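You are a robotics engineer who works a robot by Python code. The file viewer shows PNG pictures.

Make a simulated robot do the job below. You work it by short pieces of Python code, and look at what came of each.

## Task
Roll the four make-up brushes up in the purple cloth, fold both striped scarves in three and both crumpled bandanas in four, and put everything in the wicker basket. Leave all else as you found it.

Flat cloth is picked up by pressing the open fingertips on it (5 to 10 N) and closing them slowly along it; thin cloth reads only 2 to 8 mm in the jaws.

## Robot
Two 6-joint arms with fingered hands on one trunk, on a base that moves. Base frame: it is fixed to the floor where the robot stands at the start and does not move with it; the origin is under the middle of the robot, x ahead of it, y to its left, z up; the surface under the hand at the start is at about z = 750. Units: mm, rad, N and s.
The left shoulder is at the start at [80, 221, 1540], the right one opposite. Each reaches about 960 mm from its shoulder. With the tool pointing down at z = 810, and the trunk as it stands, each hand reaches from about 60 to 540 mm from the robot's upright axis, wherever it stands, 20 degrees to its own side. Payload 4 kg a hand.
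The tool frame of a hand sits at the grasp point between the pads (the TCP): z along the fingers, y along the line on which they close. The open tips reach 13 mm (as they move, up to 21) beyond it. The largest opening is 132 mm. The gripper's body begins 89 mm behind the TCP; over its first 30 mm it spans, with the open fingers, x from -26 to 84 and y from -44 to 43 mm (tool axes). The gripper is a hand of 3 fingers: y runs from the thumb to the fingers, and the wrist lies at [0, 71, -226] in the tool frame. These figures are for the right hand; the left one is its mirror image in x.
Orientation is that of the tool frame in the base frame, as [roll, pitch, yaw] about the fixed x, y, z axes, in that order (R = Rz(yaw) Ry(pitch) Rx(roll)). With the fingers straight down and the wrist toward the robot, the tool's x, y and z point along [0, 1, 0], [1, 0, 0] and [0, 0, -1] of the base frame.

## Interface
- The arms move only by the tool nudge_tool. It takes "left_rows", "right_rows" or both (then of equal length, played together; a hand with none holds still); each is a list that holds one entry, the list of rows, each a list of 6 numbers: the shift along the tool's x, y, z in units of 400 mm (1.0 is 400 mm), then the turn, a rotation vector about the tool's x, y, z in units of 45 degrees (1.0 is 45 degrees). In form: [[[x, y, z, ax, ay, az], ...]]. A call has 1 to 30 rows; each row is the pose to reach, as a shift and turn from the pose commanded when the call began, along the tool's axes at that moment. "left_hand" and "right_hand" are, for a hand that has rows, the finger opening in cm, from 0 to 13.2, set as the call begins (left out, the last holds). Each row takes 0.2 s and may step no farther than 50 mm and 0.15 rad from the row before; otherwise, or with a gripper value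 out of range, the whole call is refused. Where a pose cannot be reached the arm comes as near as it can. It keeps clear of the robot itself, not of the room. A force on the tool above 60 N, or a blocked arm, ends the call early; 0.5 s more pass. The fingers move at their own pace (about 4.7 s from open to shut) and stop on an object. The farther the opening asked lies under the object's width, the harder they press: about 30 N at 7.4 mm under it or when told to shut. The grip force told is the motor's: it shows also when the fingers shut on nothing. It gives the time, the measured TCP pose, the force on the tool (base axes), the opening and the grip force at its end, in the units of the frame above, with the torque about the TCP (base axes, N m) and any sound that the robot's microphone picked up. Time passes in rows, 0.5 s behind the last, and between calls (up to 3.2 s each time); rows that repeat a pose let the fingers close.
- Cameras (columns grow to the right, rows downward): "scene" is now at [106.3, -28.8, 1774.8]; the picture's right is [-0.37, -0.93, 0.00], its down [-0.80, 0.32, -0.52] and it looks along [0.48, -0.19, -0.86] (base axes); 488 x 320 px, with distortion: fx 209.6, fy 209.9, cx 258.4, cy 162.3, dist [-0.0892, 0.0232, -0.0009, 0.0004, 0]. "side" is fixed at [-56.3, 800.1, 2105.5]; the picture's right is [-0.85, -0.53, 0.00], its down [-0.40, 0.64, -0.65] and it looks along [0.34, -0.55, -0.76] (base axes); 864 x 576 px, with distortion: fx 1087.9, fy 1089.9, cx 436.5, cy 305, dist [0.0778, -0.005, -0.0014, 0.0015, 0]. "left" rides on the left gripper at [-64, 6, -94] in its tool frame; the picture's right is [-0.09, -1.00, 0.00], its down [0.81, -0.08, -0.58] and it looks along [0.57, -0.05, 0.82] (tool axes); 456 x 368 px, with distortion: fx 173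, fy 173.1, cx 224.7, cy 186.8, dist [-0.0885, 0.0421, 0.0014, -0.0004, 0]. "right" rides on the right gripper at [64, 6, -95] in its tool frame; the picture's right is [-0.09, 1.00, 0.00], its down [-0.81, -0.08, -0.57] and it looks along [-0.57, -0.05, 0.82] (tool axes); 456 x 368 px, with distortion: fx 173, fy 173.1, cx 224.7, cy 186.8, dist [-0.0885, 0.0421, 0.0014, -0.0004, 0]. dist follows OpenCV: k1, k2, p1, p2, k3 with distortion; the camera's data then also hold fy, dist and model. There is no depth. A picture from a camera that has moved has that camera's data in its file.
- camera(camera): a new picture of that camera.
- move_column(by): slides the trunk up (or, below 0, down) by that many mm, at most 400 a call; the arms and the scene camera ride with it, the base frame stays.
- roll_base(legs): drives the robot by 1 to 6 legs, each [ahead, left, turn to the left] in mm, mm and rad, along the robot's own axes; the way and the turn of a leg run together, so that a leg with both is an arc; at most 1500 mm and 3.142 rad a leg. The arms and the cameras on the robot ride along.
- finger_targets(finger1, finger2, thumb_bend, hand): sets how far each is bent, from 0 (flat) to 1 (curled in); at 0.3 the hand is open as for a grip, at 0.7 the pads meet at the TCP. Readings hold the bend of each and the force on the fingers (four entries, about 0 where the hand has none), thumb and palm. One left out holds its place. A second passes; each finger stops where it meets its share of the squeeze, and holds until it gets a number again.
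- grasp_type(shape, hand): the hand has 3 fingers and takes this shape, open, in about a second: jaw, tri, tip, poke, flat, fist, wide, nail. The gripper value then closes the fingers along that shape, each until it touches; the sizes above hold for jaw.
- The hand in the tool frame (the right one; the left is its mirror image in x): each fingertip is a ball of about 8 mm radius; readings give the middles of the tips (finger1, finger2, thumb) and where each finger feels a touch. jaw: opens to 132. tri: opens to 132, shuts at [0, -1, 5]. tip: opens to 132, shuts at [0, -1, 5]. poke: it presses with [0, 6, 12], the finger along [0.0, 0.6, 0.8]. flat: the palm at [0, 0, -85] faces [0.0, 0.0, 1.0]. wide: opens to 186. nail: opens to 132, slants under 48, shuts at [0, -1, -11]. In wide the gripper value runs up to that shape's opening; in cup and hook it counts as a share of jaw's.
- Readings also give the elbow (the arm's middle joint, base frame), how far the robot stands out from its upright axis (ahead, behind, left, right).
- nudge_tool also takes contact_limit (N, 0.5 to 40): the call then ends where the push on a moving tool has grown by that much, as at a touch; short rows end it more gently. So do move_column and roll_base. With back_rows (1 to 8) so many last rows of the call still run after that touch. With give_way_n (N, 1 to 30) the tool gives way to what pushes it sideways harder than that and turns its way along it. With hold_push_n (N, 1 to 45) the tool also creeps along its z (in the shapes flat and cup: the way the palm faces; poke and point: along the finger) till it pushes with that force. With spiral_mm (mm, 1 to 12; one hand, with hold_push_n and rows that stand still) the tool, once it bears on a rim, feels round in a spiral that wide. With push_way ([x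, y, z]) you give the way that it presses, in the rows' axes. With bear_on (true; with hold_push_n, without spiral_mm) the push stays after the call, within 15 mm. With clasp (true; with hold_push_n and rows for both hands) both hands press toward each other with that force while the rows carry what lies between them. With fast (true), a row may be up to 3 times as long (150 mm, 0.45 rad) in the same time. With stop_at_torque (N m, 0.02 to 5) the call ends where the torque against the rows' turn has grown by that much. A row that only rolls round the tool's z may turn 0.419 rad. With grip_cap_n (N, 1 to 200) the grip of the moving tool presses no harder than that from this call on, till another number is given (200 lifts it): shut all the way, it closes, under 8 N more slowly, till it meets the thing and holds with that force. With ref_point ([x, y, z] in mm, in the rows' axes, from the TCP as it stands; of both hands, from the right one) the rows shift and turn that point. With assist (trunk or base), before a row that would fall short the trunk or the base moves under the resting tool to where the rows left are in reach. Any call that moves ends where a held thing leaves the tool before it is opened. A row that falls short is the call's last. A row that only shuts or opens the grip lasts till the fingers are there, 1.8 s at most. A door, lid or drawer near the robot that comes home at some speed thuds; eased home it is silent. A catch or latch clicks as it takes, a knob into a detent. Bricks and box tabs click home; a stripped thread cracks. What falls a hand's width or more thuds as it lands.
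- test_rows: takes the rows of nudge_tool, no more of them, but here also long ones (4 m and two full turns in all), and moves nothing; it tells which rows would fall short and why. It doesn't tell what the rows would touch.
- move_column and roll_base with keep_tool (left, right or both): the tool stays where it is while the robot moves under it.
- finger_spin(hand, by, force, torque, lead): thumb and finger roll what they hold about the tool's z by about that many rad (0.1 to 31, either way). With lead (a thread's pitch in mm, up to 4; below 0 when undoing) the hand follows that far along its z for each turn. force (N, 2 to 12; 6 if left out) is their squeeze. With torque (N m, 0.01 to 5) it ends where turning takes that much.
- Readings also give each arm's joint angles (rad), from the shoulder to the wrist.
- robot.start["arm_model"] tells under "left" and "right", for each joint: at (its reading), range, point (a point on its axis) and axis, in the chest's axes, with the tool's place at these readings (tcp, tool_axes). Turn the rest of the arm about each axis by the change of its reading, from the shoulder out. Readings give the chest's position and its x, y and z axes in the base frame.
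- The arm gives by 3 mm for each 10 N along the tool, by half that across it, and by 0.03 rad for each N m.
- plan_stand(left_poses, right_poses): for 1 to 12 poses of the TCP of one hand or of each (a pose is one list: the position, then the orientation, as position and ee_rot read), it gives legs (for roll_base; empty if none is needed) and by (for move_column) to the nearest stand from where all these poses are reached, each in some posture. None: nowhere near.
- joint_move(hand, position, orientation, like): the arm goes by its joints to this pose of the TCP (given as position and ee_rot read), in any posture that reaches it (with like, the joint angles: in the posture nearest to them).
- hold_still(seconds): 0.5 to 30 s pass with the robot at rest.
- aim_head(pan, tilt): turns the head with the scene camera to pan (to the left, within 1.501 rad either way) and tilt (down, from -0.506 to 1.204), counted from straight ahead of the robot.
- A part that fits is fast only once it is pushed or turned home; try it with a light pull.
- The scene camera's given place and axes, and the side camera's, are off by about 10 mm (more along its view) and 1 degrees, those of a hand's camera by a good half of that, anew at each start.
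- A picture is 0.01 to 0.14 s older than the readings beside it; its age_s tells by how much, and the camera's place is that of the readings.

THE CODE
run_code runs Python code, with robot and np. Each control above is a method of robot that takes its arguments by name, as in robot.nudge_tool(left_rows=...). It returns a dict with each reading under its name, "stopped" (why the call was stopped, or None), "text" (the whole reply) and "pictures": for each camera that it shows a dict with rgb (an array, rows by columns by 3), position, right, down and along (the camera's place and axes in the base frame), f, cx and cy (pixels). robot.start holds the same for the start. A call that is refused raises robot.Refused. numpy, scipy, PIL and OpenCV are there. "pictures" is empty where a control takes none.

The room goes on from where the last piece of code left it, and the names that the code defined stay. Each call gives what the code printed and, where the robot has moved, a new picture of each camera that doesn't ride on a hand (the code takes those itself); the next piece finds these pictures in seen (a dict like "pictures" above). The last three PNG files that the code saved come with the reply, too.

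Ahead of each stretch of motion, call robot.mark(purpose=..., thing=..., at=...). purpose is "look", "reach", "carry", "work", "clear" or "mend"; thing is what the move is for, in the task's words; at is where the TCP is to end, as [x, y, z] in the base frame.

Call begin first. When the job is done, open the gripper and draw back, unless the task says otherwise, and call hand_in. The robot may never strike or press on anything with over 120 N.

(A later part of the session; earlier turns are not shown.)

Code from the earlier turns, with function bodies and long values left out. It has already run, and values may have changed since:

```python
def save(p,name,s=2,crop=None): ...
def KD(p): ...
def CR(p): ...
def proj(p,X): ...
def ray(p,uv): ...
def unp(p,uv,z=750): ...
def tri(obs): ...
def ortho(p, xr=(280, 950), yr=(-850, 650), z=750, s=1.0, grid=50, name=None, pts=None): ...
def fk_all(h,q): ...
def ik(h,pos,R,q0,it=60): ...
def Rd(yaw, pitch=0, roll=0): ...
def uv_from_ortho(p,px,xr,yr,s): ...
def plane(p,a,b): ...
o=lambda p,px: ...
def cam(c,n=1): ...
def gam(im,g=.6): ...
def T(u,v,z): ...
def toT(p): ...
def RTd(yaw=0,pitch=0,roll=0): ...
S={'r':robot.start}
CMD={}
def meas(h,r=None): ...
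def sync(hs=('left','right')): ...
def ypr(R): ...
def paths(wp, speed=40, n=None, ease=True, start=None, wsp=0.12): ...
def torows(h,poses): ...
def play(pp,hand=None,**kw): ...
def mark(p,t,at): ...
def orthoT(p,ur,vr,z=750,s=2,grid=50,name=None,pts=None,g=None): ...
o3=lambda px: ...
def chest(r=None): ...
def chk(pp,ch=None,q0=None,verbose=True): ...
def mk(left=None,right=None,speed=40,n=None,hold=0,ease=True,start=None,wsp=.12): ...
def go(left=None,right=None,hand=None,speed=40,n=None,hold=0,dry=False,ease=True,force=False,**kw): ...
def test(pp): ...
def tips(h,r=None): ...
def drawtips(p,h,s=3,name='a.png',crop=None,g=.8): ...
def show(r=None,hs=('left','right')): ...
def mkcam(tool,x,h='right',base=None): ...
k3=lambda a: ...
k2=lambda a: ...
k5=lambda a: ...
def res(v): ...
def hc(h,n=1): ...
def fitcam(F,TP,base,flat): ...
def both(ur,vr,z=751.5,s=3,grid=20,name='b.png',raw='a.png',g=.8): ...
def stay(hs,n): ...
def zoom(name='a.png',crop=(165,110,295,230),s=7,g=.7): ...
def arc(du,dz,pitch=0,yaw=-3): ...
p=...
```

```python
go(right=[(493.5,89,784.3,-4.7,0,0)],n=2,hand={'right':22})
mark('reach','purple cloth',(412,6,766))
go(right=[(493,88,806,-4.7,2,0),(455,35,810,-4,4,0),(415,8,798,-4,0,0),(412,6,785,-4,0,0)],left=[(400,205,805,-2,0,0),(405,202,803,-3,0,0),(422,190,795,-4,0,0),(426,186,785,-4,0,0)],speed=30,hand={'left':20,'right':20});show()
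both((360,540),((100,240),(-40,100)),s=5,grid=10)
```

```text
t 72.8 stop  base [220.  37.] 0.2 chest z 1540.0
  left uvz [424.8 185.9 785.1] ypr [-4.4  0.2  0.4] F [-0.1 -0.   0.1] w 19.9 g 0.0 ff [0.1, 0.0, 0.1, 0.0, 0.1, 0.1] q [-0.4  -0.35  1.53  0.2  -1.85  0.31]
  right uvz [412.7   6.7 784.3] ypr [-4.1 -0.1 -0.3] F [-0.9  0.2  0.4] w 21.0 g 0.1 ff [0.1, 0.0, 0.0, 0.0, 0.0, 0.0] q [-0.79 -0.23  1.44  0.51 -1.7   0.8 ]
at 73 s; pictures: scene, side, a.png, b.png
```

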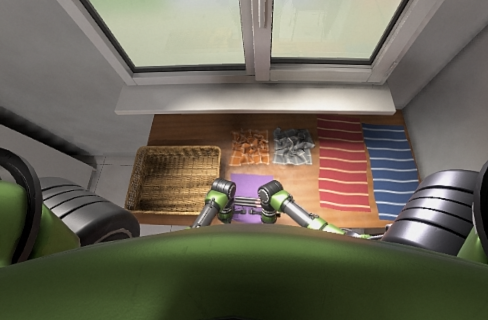

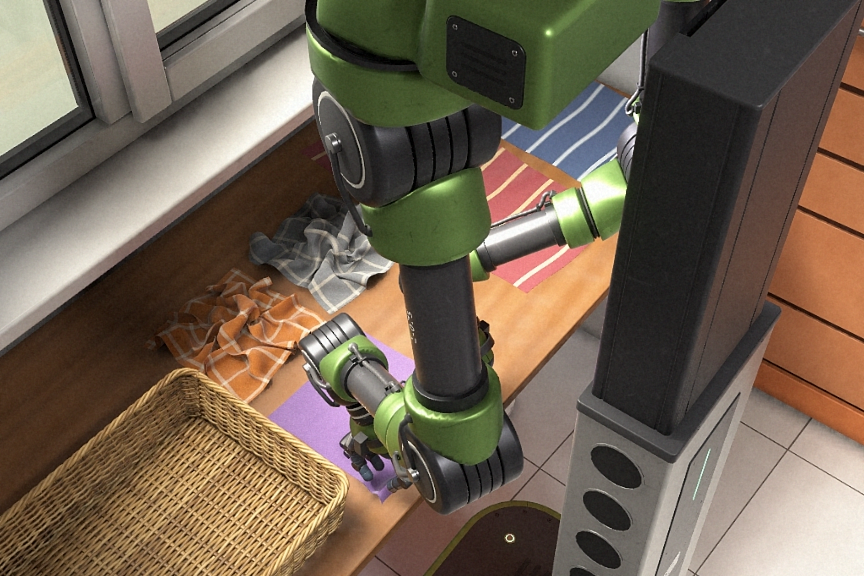

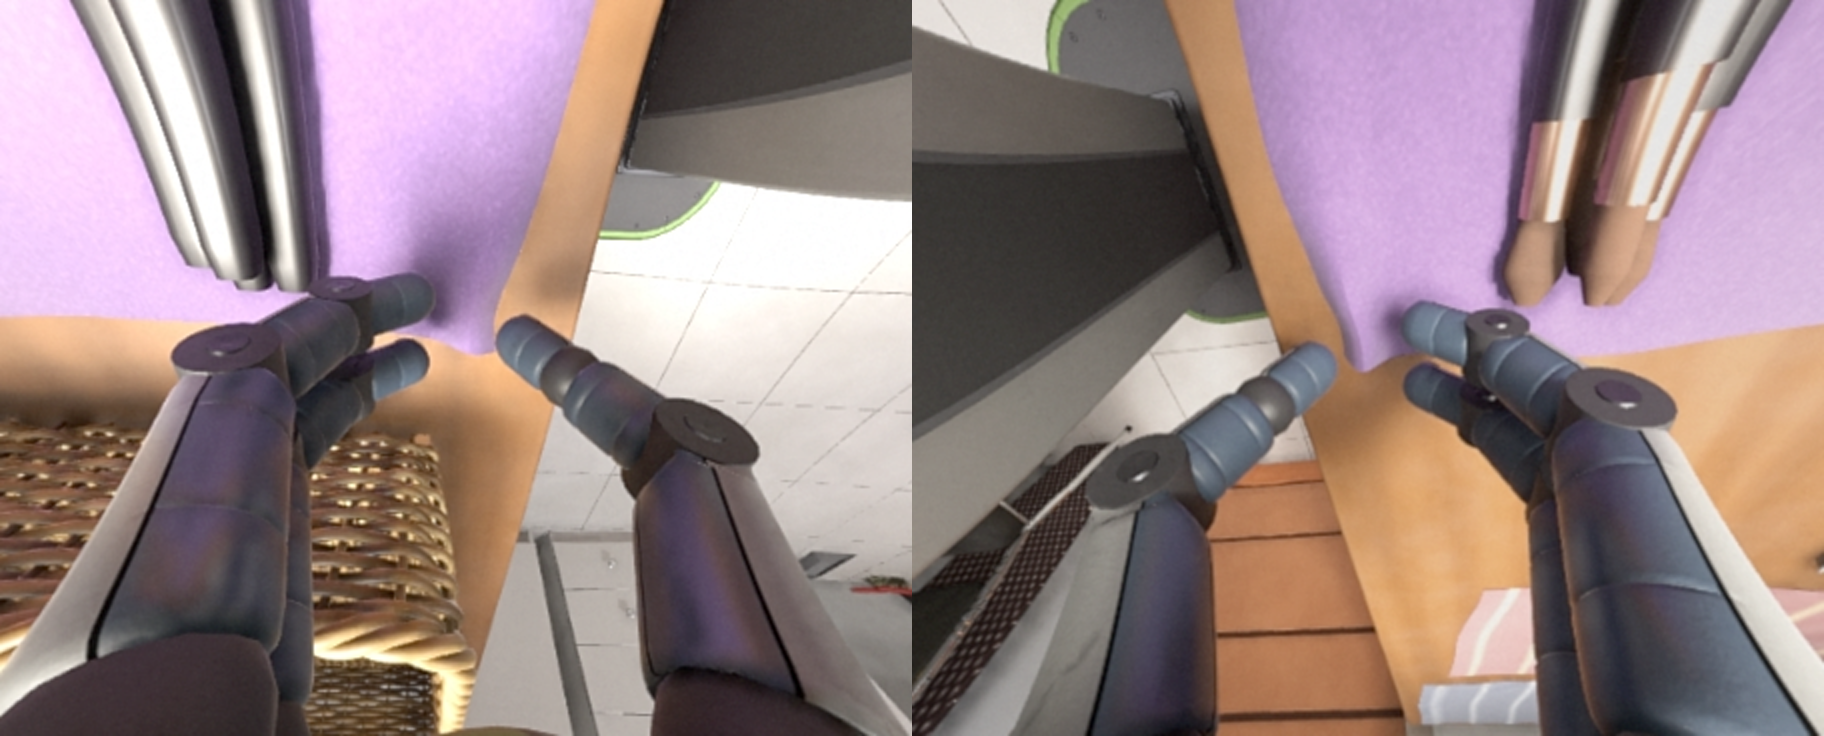

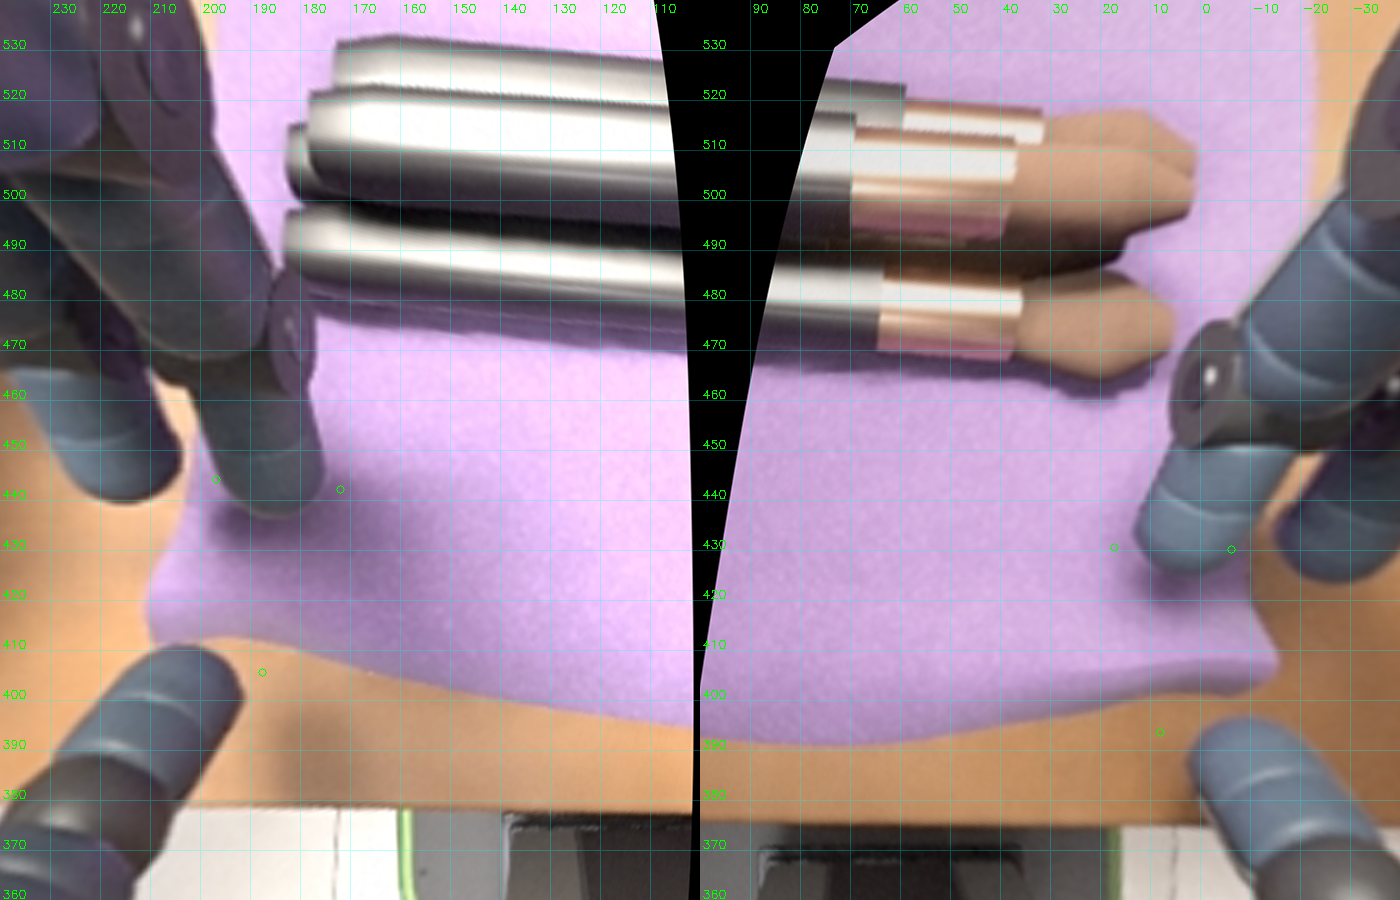

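```python
def press_pinch(hs,F=6,n1=3,n2=4,cap=20):
    play(stay(hs,n1),hold_push_n=F)
    r=play(stay(hs,n2),hand={h:0 for h in hs},hold_push_n=F,grip_cap_n=cap)
    for h in hs:
        p,R=CMD[h];CMD[h]=(p+R[:,2]*0.3*max(0,r[h+'_contact_force'][2]),R)
    show(hs=hs)
mark('work','purple cloth',(408,6,765))
go(left=[(419,186,767.3,-4,0,0)],right=[(407.5,6,767.3,-4,0,0)],speed=8,hand={'left':14,'right':14})
press_pinch(['left','right'],F=6)
both((360,540),((100,240),(-40,100)),z=759,s=5,grid=10)
```

```text
t 77.6 stop  base [220.  37.] 0.2 chest z 1540.1
  left uvz [418.3 186.3 765.3] ypr [-4.4  0.3  0.3] F [-0.6  0.7  6.3] w 0.0 g 19.8 ff [0.0, 0.0, 0.0, 0.0, 0.0, 0.0] q [-0.4  -0.34  1.46  0.21 -1.79  0.3 ]
  right uvz [408.3   7.2 765.4] ypr [-4.1 -0.1 -0.2] F [ 0.1 -0.5  6.1] w 0.0 g 20.5 ff [0.0, 0.0, 0.0, 0.0, 3.6, 0.0] q [-0.8  -0.21  1.36  0.52 -1.64  0.78]
  extra {'left_mean force': [-0.76, -0.23, 4.83], 'right_mean force': [-0.58, 0.52, 4.67], 'right_touch': [None, None, [1.8, -4.4, 10.4]]}
at 78 s; pictures: scene, side, a.png, b.png
```

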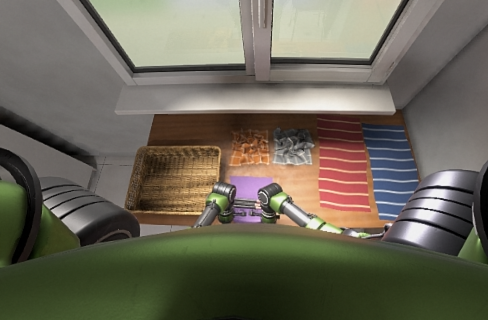

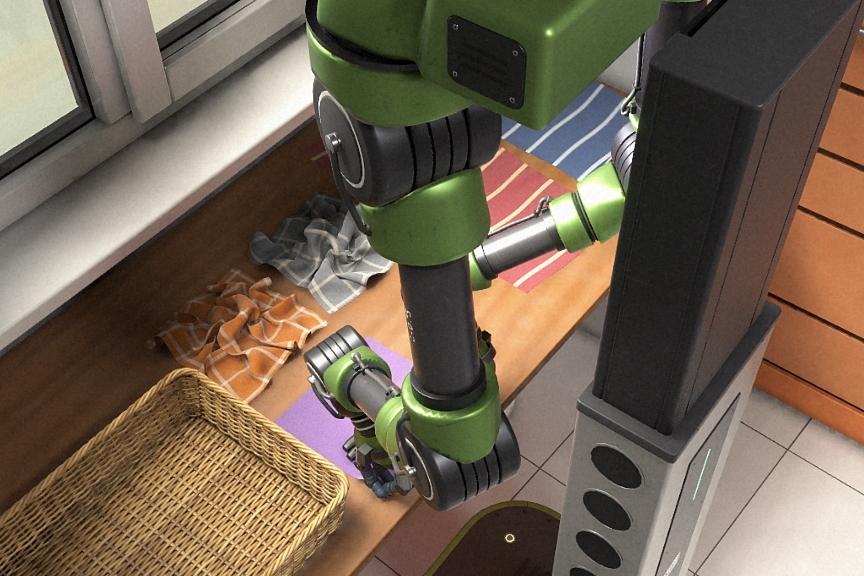

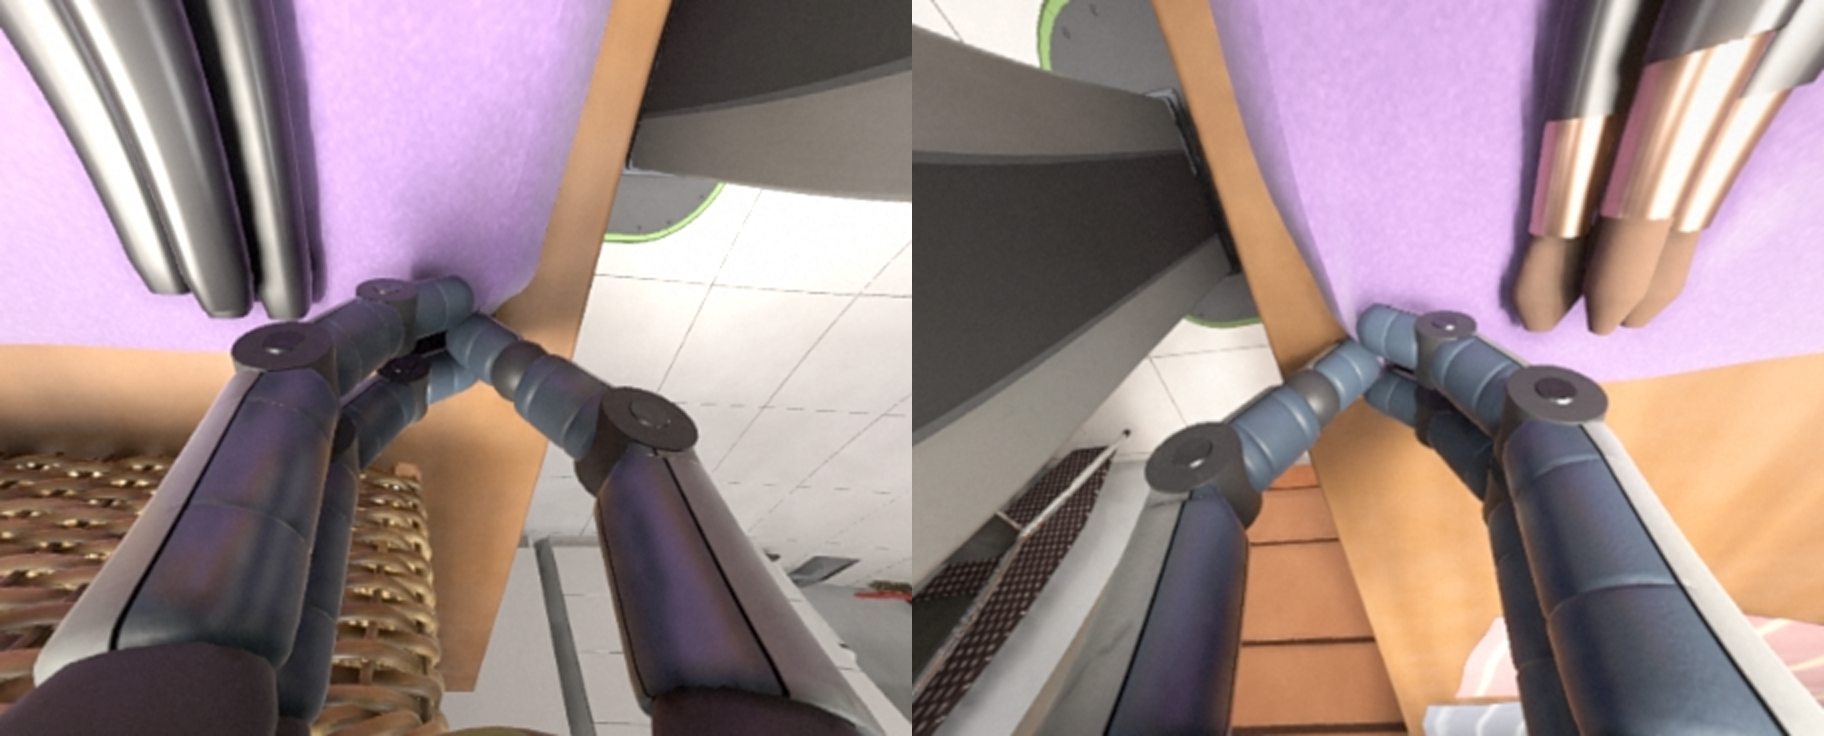

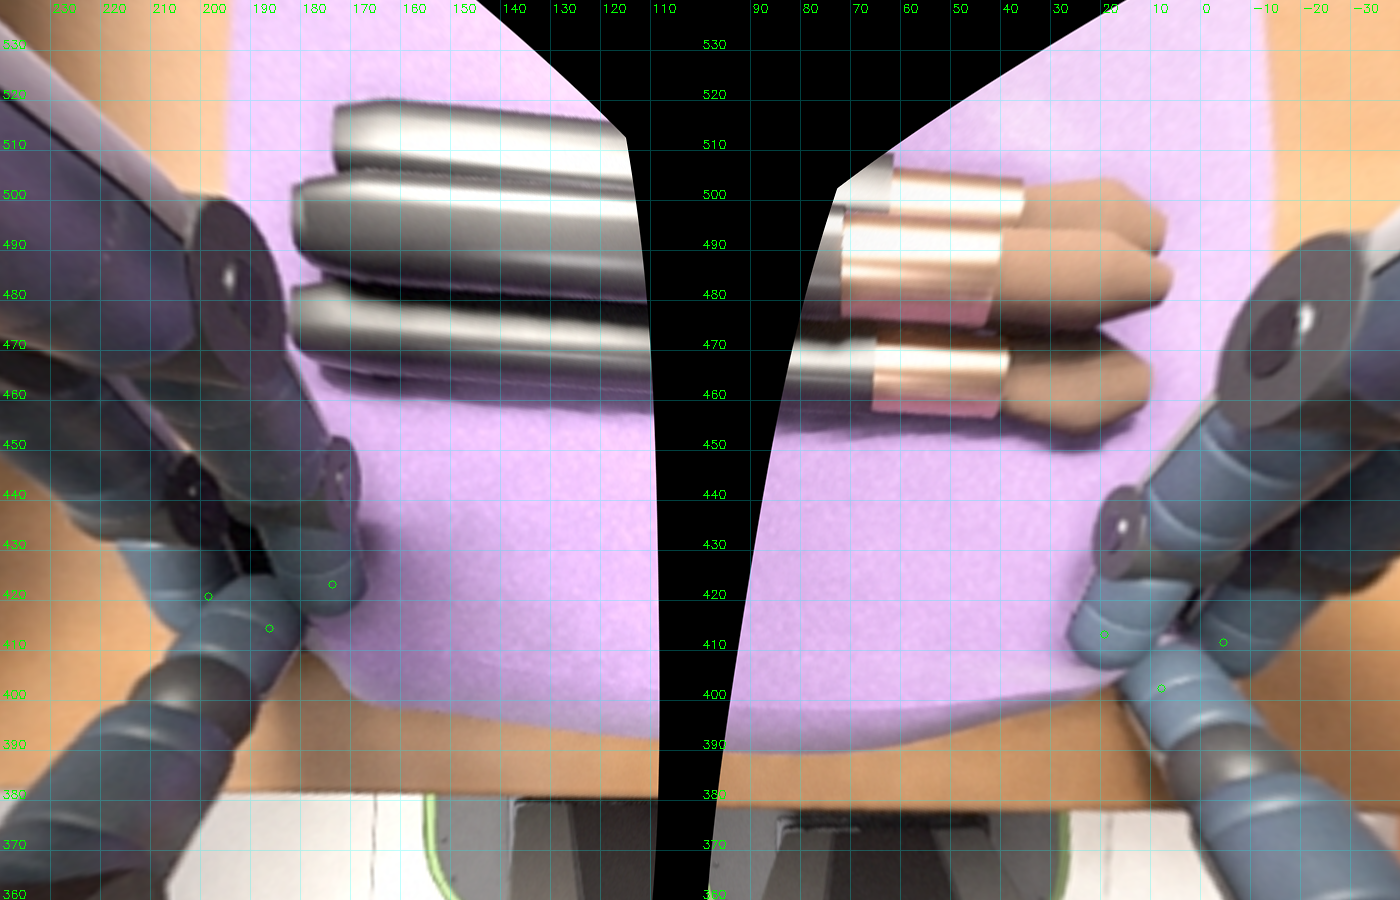

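```python
uL,uR=467,453
def arc(du,dz,pitch=0,yaw=-4.5): return (uL+du,186,756+dz,yaw,pitch,0),(uR+du,7.5,756+dz,yaw,pitch,0)
W=[arc(-40,21),arc(-26,33),arc(-10,40)]
go(left=[w[0] for w in W],right=[w[1] for w in W],speed=12);show()
both(None,None)
```

```text
t 79.2 stop  base [220.  37.] 0.2 chest z 1540.0
  left uvz [457.4 186.2 795.9] ypr [-4.2 -0.3  0.2] F [-0.6  0.1 -0.5] w 0.0 g 19.9 ff [0.0, 0.1, 0.0, 0.0, 0.0, 0.1] q [-0.34 -0.28  1.52  0.18 -1.92  0.26]
  right uvz [442.6   7.3 796. ] ypr [-4.5 -0.2  0.3] F [-0.6  0.2 -0.5] w 0.0 g 19.9 ff [0.1, 0.0, 0.1, 0.1, 0.0, 0.0] q [-0.7  -0.19  1.44  0.49 -1.76  0.76]
at 79 s; pictures: scene, side, a.png
```

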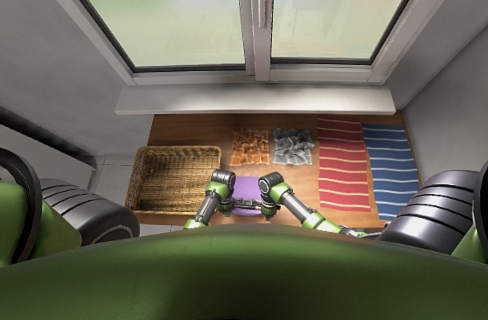

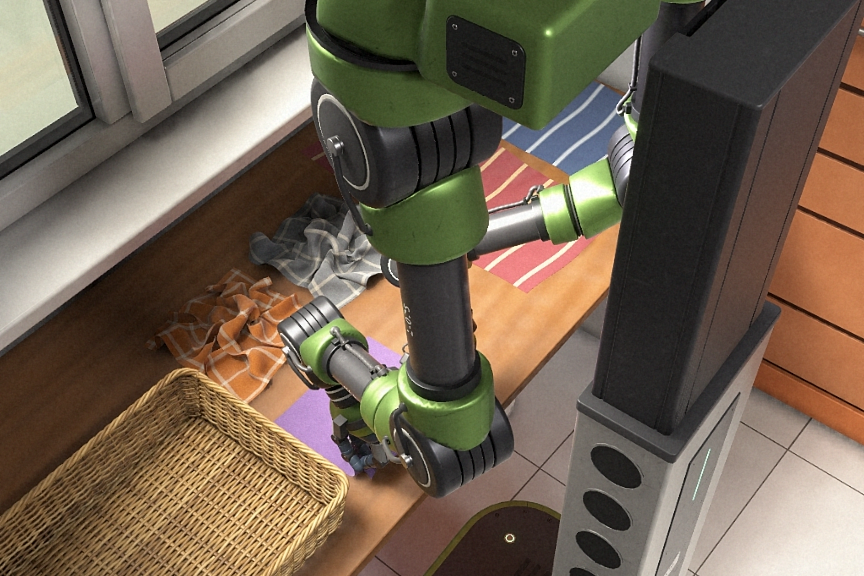

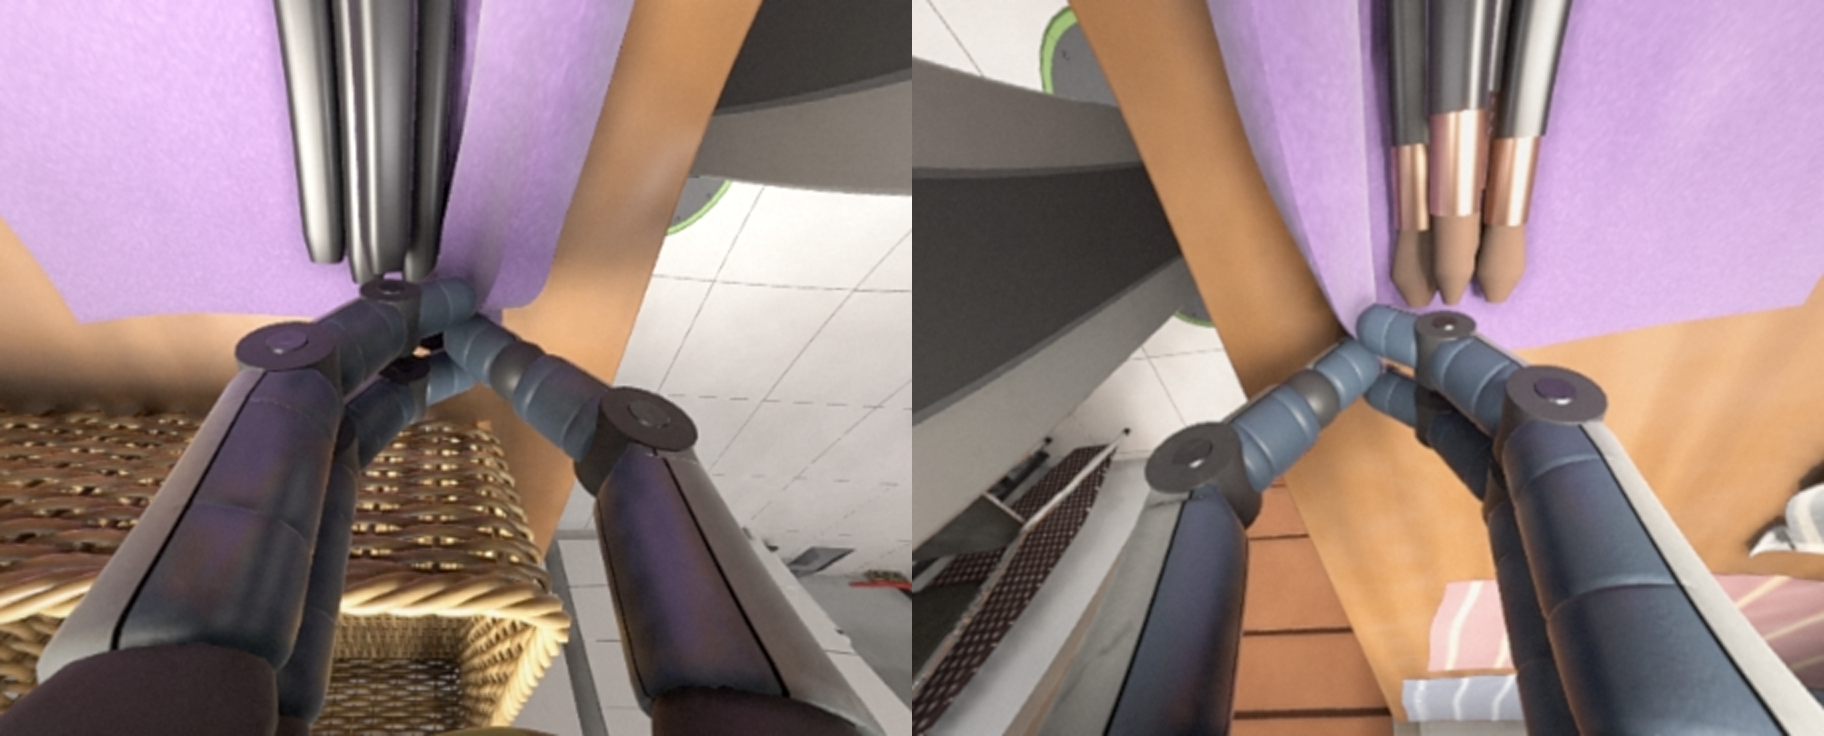

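```python
W=[arc(6,42,-3),arc(22,40,-5)]
go(left=[w[0] for w in W],right=[w[1] for w in W],speed=9);show()
both((420,540),((100,240),(-40,100)),z=775,s=5,grid=10)
```

```text
t 84.7 stop  base [220.  37.] 0.2 chest z 1540.0
  left uvz [489.2 186.2 795.3] ypr [-4.3 -5.1 -0.2] F [-0.9 -0.4 -0.2] w 0.0 g 19.9 ff [0.0, 0.0, 0.0, 0.0, 0.1, 0.0] q [-0.28 -0.15  1.38  0.16 -2.    0.2 ]
  right uvz [474.8   7.2 795.5] ypr [-4.1 -5.2  0.1] F [-1.2  0.6 -0.1] w 0.0 g 19.6 ff [0.0, 0.0, 0.0, 0.0, 0.1, 0.0] q [-0.6  -0.07  1.3   0.48 -1.86  0.67]
at 85 s; pictures: scene, side, a.png, b.png
```

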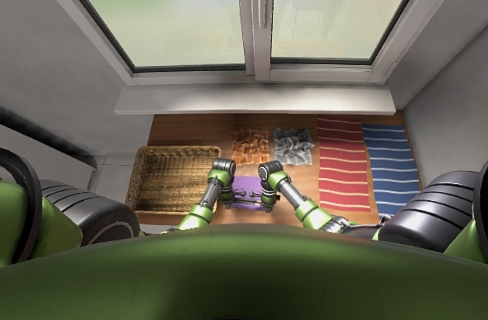

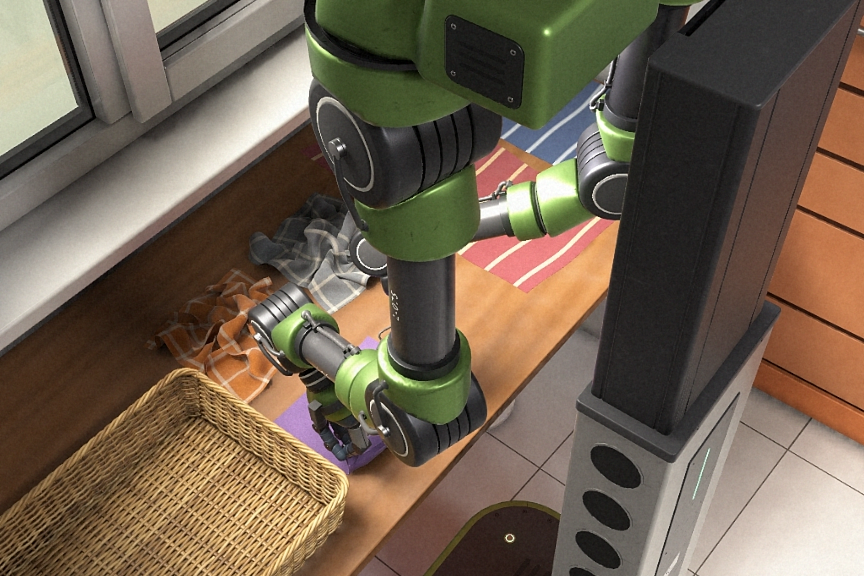

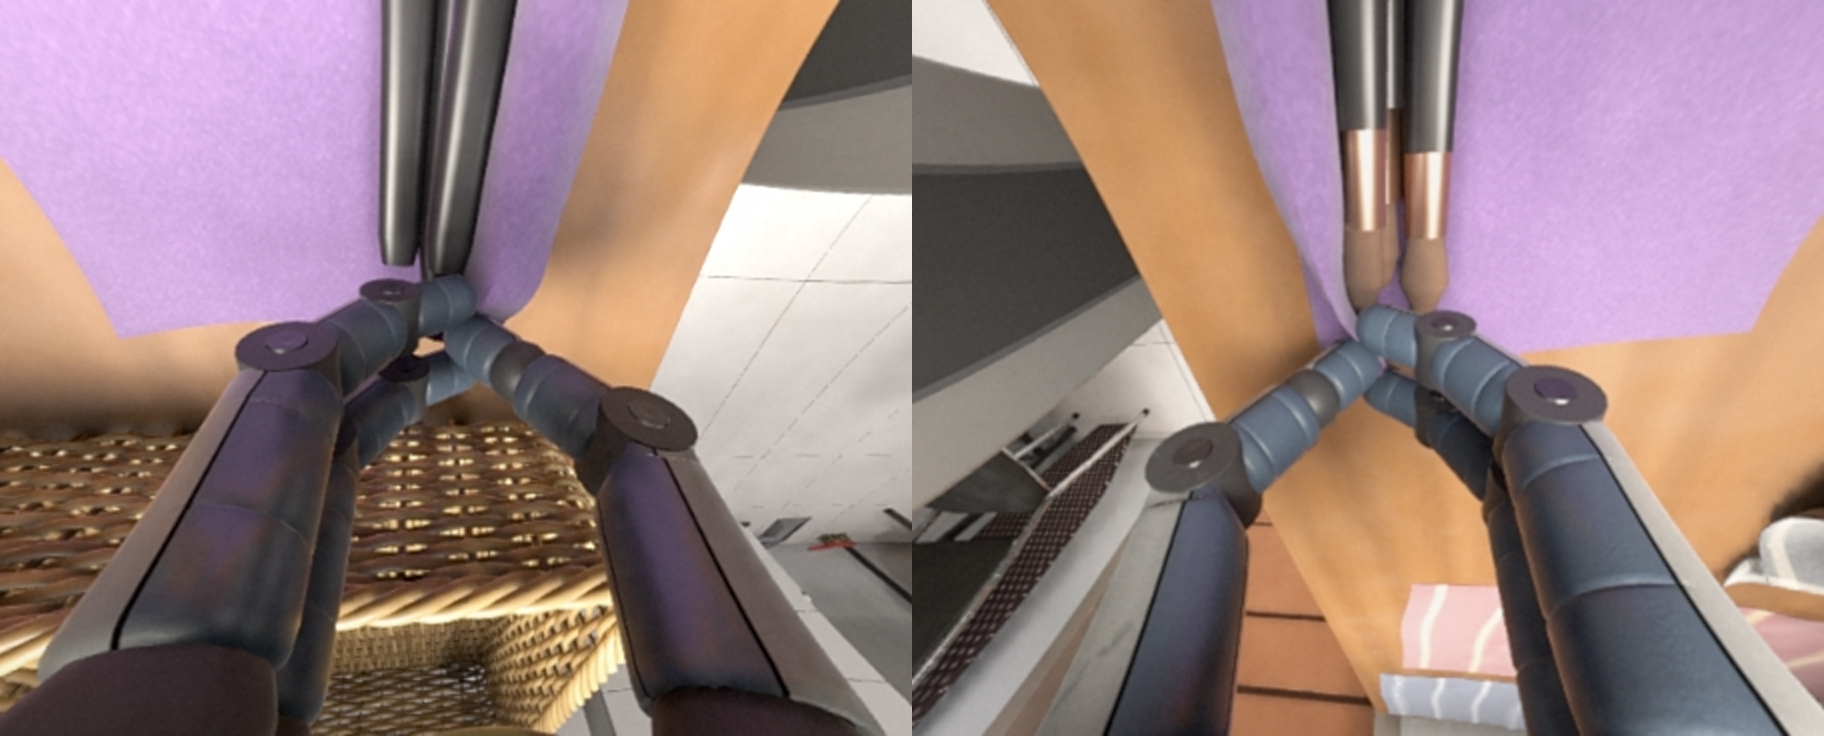

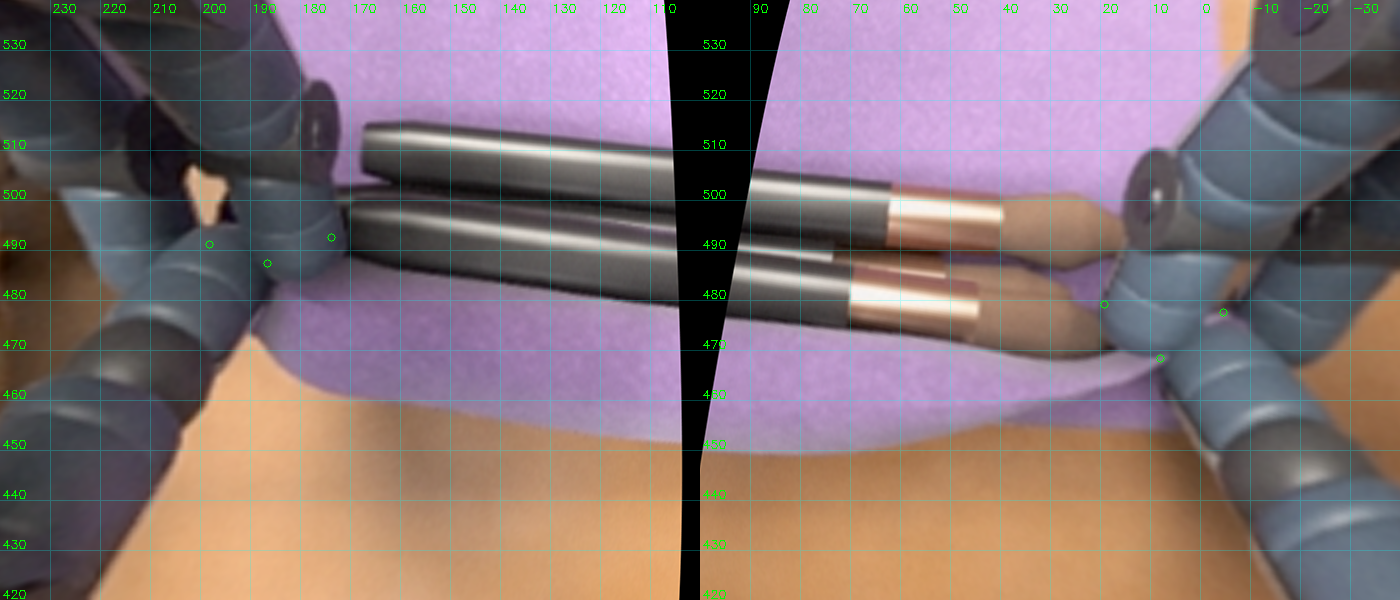

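```python
def arc(du,dz,pitch=0,sp=0,yaw=-4.5): return (uL+du,186+sp,756+dz,yaw,pitch,0),(uR+du,7.5-sp,756+dz,yaw,pitch,0)
mark('mend','purple cloth',arc(10,45)[1])
W=[arc(8,45,-3,3)]
go(left=[w[0] for w in W],right=[w[1] for w in W],speed=8);show()
both((420,540),((100,240),(-40,100)),z=775,s=5,grid=10)
```

```text
t 86.1 stop  base [220.  37.] 0.2 chest z 1539.9
  left uvz [476.  188.3 801.1] ypr [-4.4 -3.3 -0.3] F [-0.3 -0.7 -0.3] w 0.0 g 19.8 ff [0.0, 0.1, 0.0, 0.0, 0.0, 0.0] q [-0.29 -0.21  1.47  0.16 -1.99  0.21]
  right uvz [460.7   4.  800.9] ypr [-4.4 -3.1  0.1] F [-0.4  1.4 -0.8] w 0.0 g 19.7 ff [0.1, 0.0, 0.0, 0.1, 0.0, 0.0] q [-0.64 -0.13  1.4   0.48 -1.84  0.71]
at 86 s; pictures: scene, side, a.png, b.png
```

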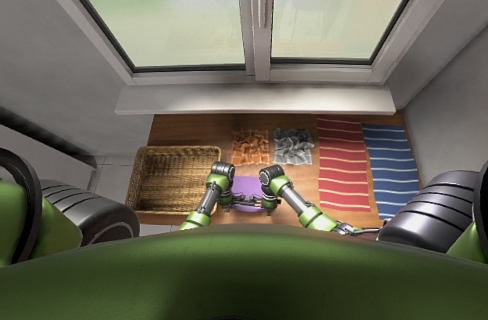

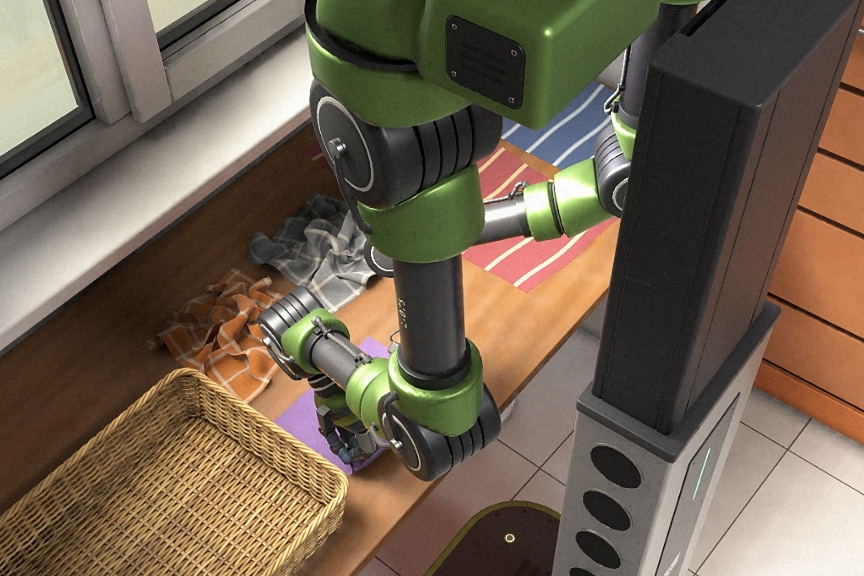

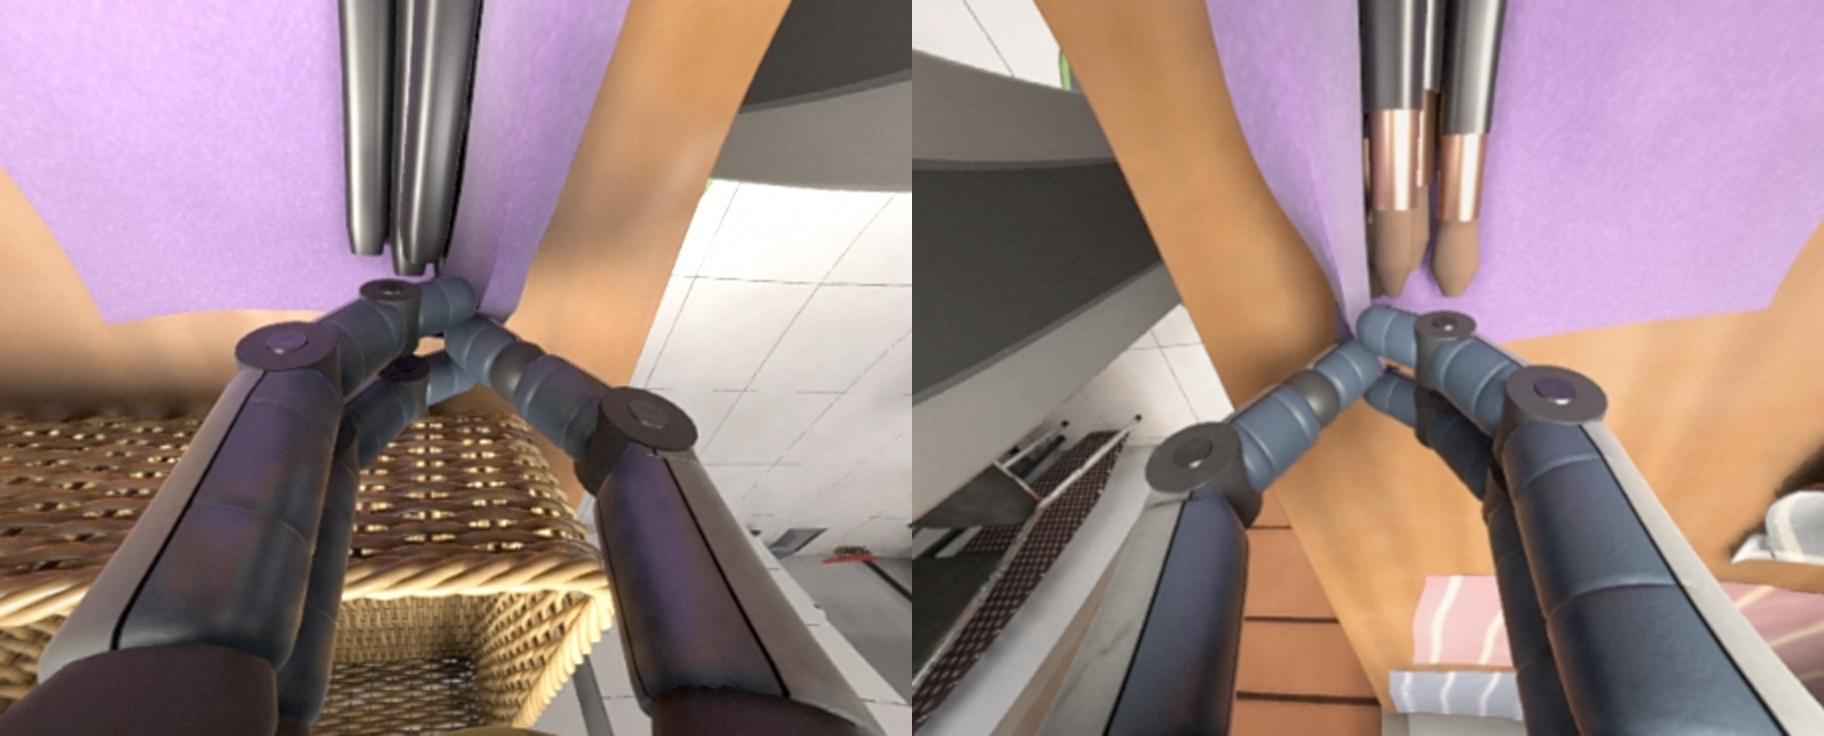

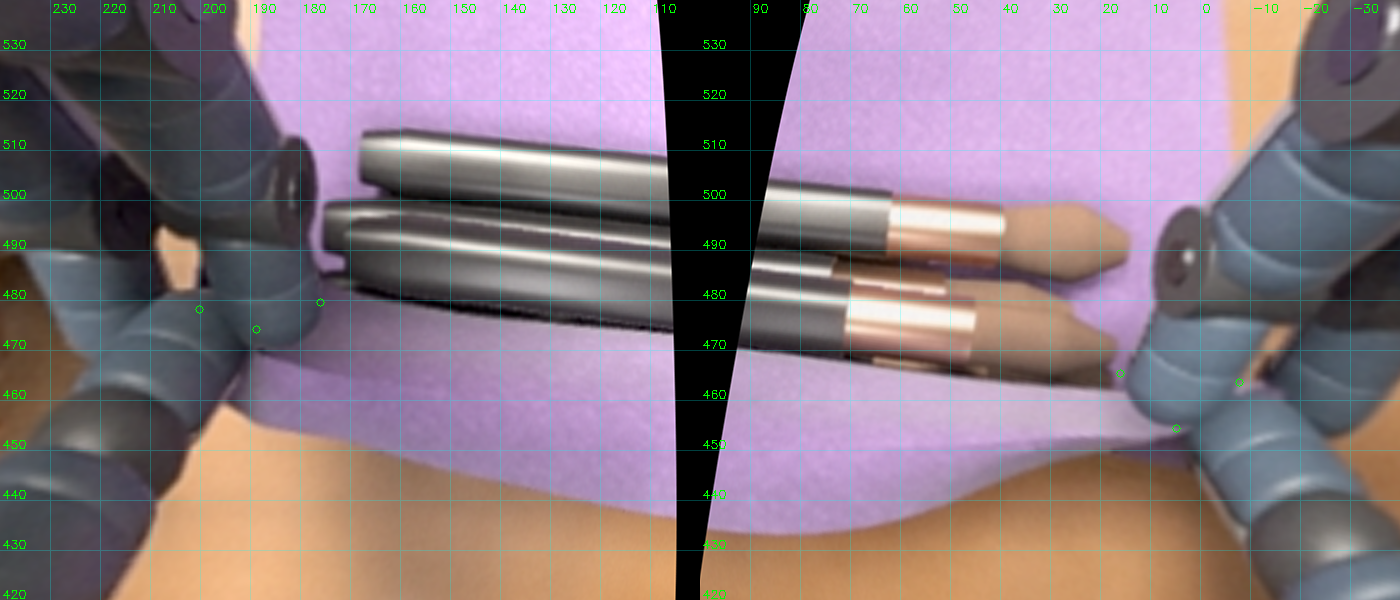

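```python
W=[arc(10,52,0,3),arc(18,53,0,3)]
go(left=[w[0] for w in W],right=[w[1] for w in W],speed=6);show()
both((420,540),((100,240),(-40,100)),z=775,s=5,grid=10)
```

```text
t 87.8 stop  base [220.  37.] 0.2 chest z 1540.0
  left uvz [485.  189.  808.5] ypr [-4.4 -0.5 -0.1] F [-0.7  0.  -0.2] w 0.0 g 3.2 ff [0.1, 0.0, 0.0, 0.0, 0.0, 0.0] q [-0.29 -0.23  1.52  0.15 -1.98  0.22]
  right uvz [469.9   3.5 808.9] ypr [-4.4 -0.1  0.1] F [-1.   0.4 -0.8] w 0.0 g 20.2 ff [0.0, 0.1, 0.1, 0.0, 0.0, 0.0] q [-0.64 -0.15  1.45  0.46 -1.83  0.72]
at 88 s; pictures: scene, side, a.png, b.png
```

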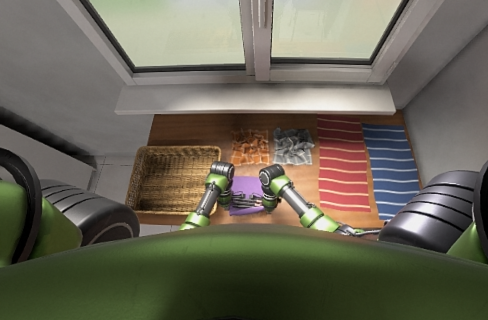

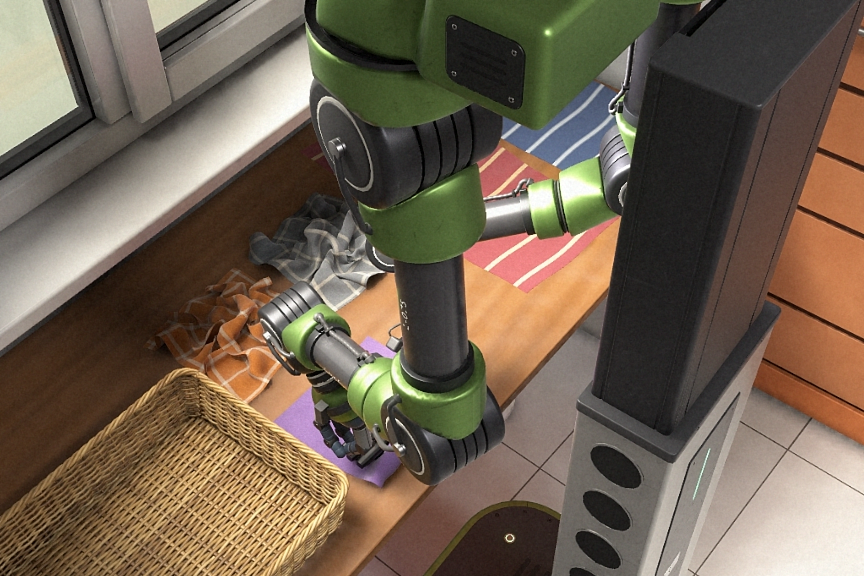

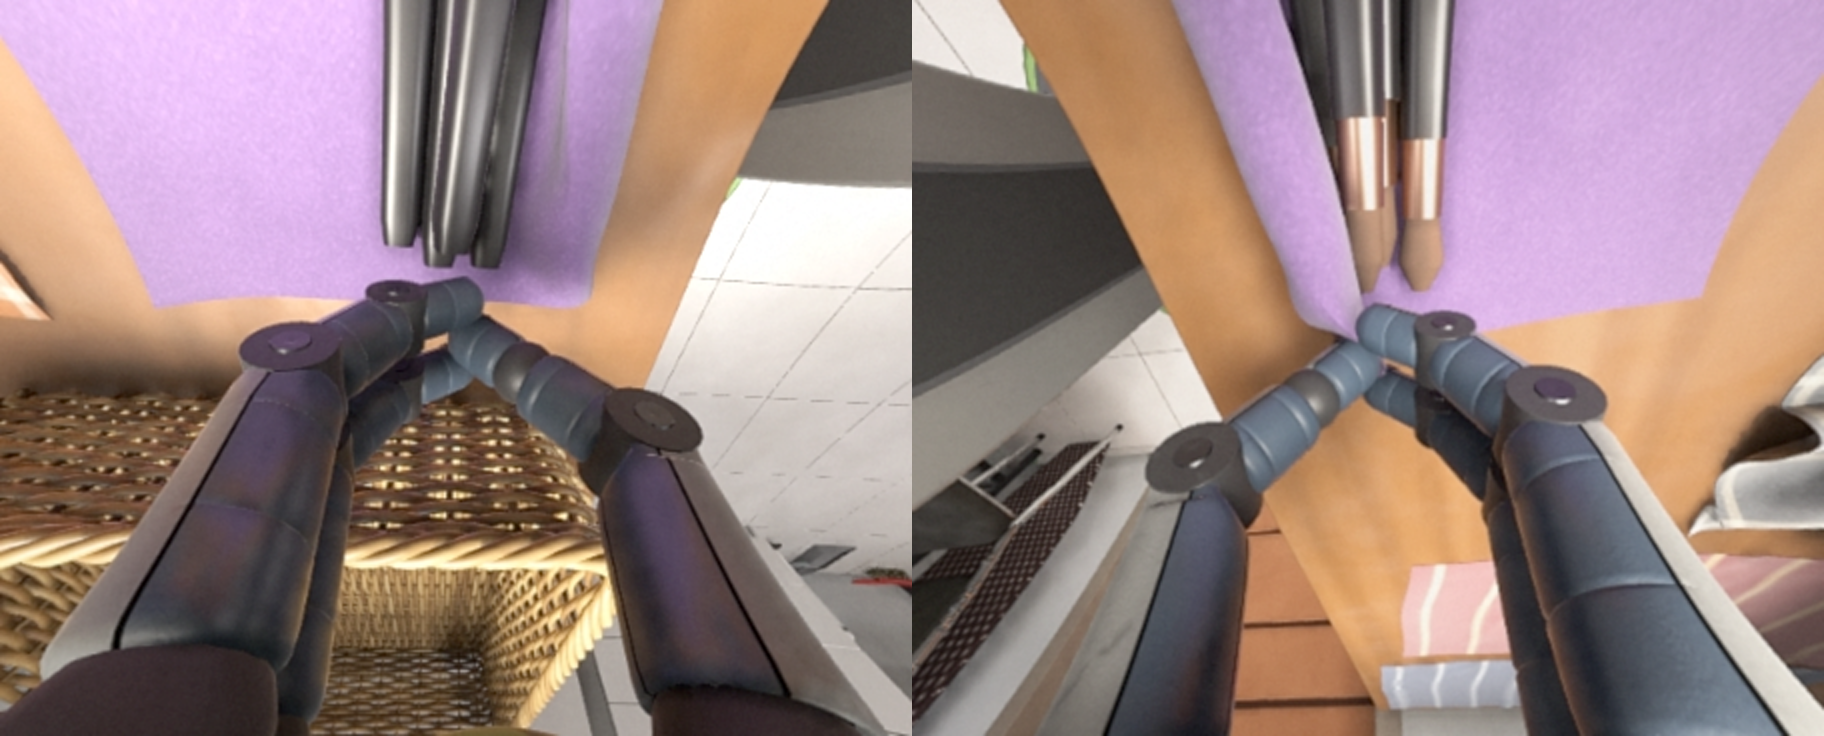

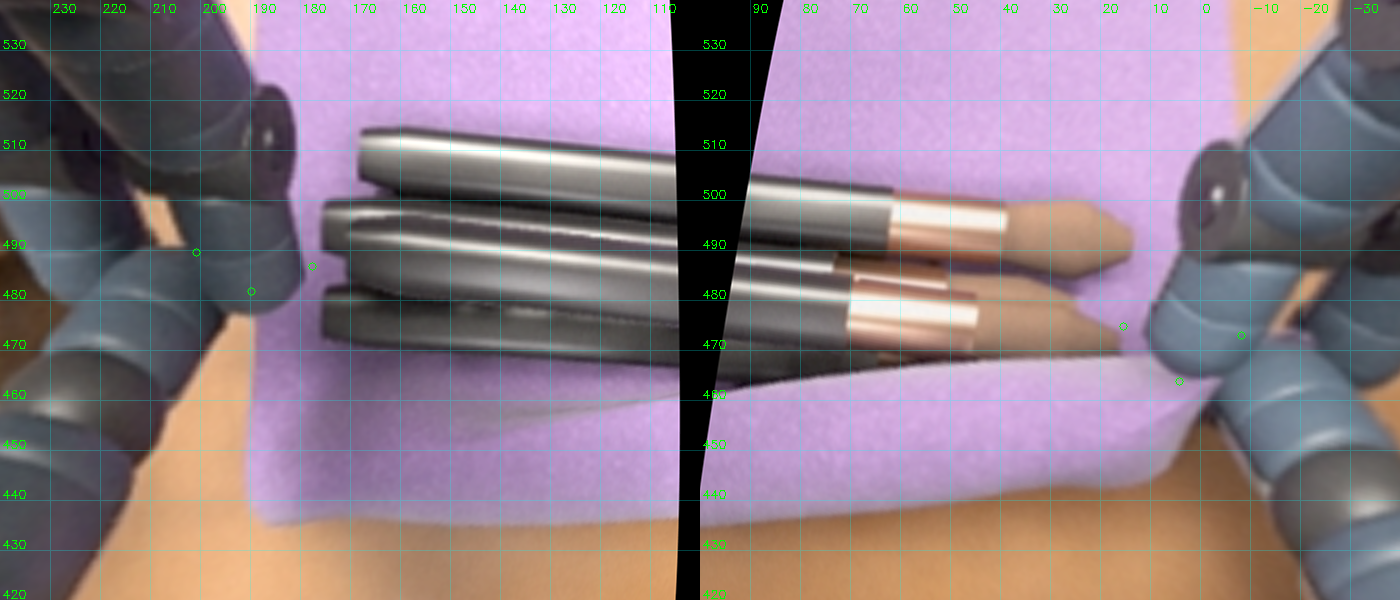

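```python
sd=cam('side',4);save(gam(sd['rgb'],.7),'c.png',10,(310,420,420,510))
both((380,520),((100,240),(-40,100)),z=756,s=5,grid=0,g=1.0)
zoom('a.png',(130,0,350,200),4,g=1.3)
```

```text
at 92 s; pictures: c.png, b.png, a.png
```

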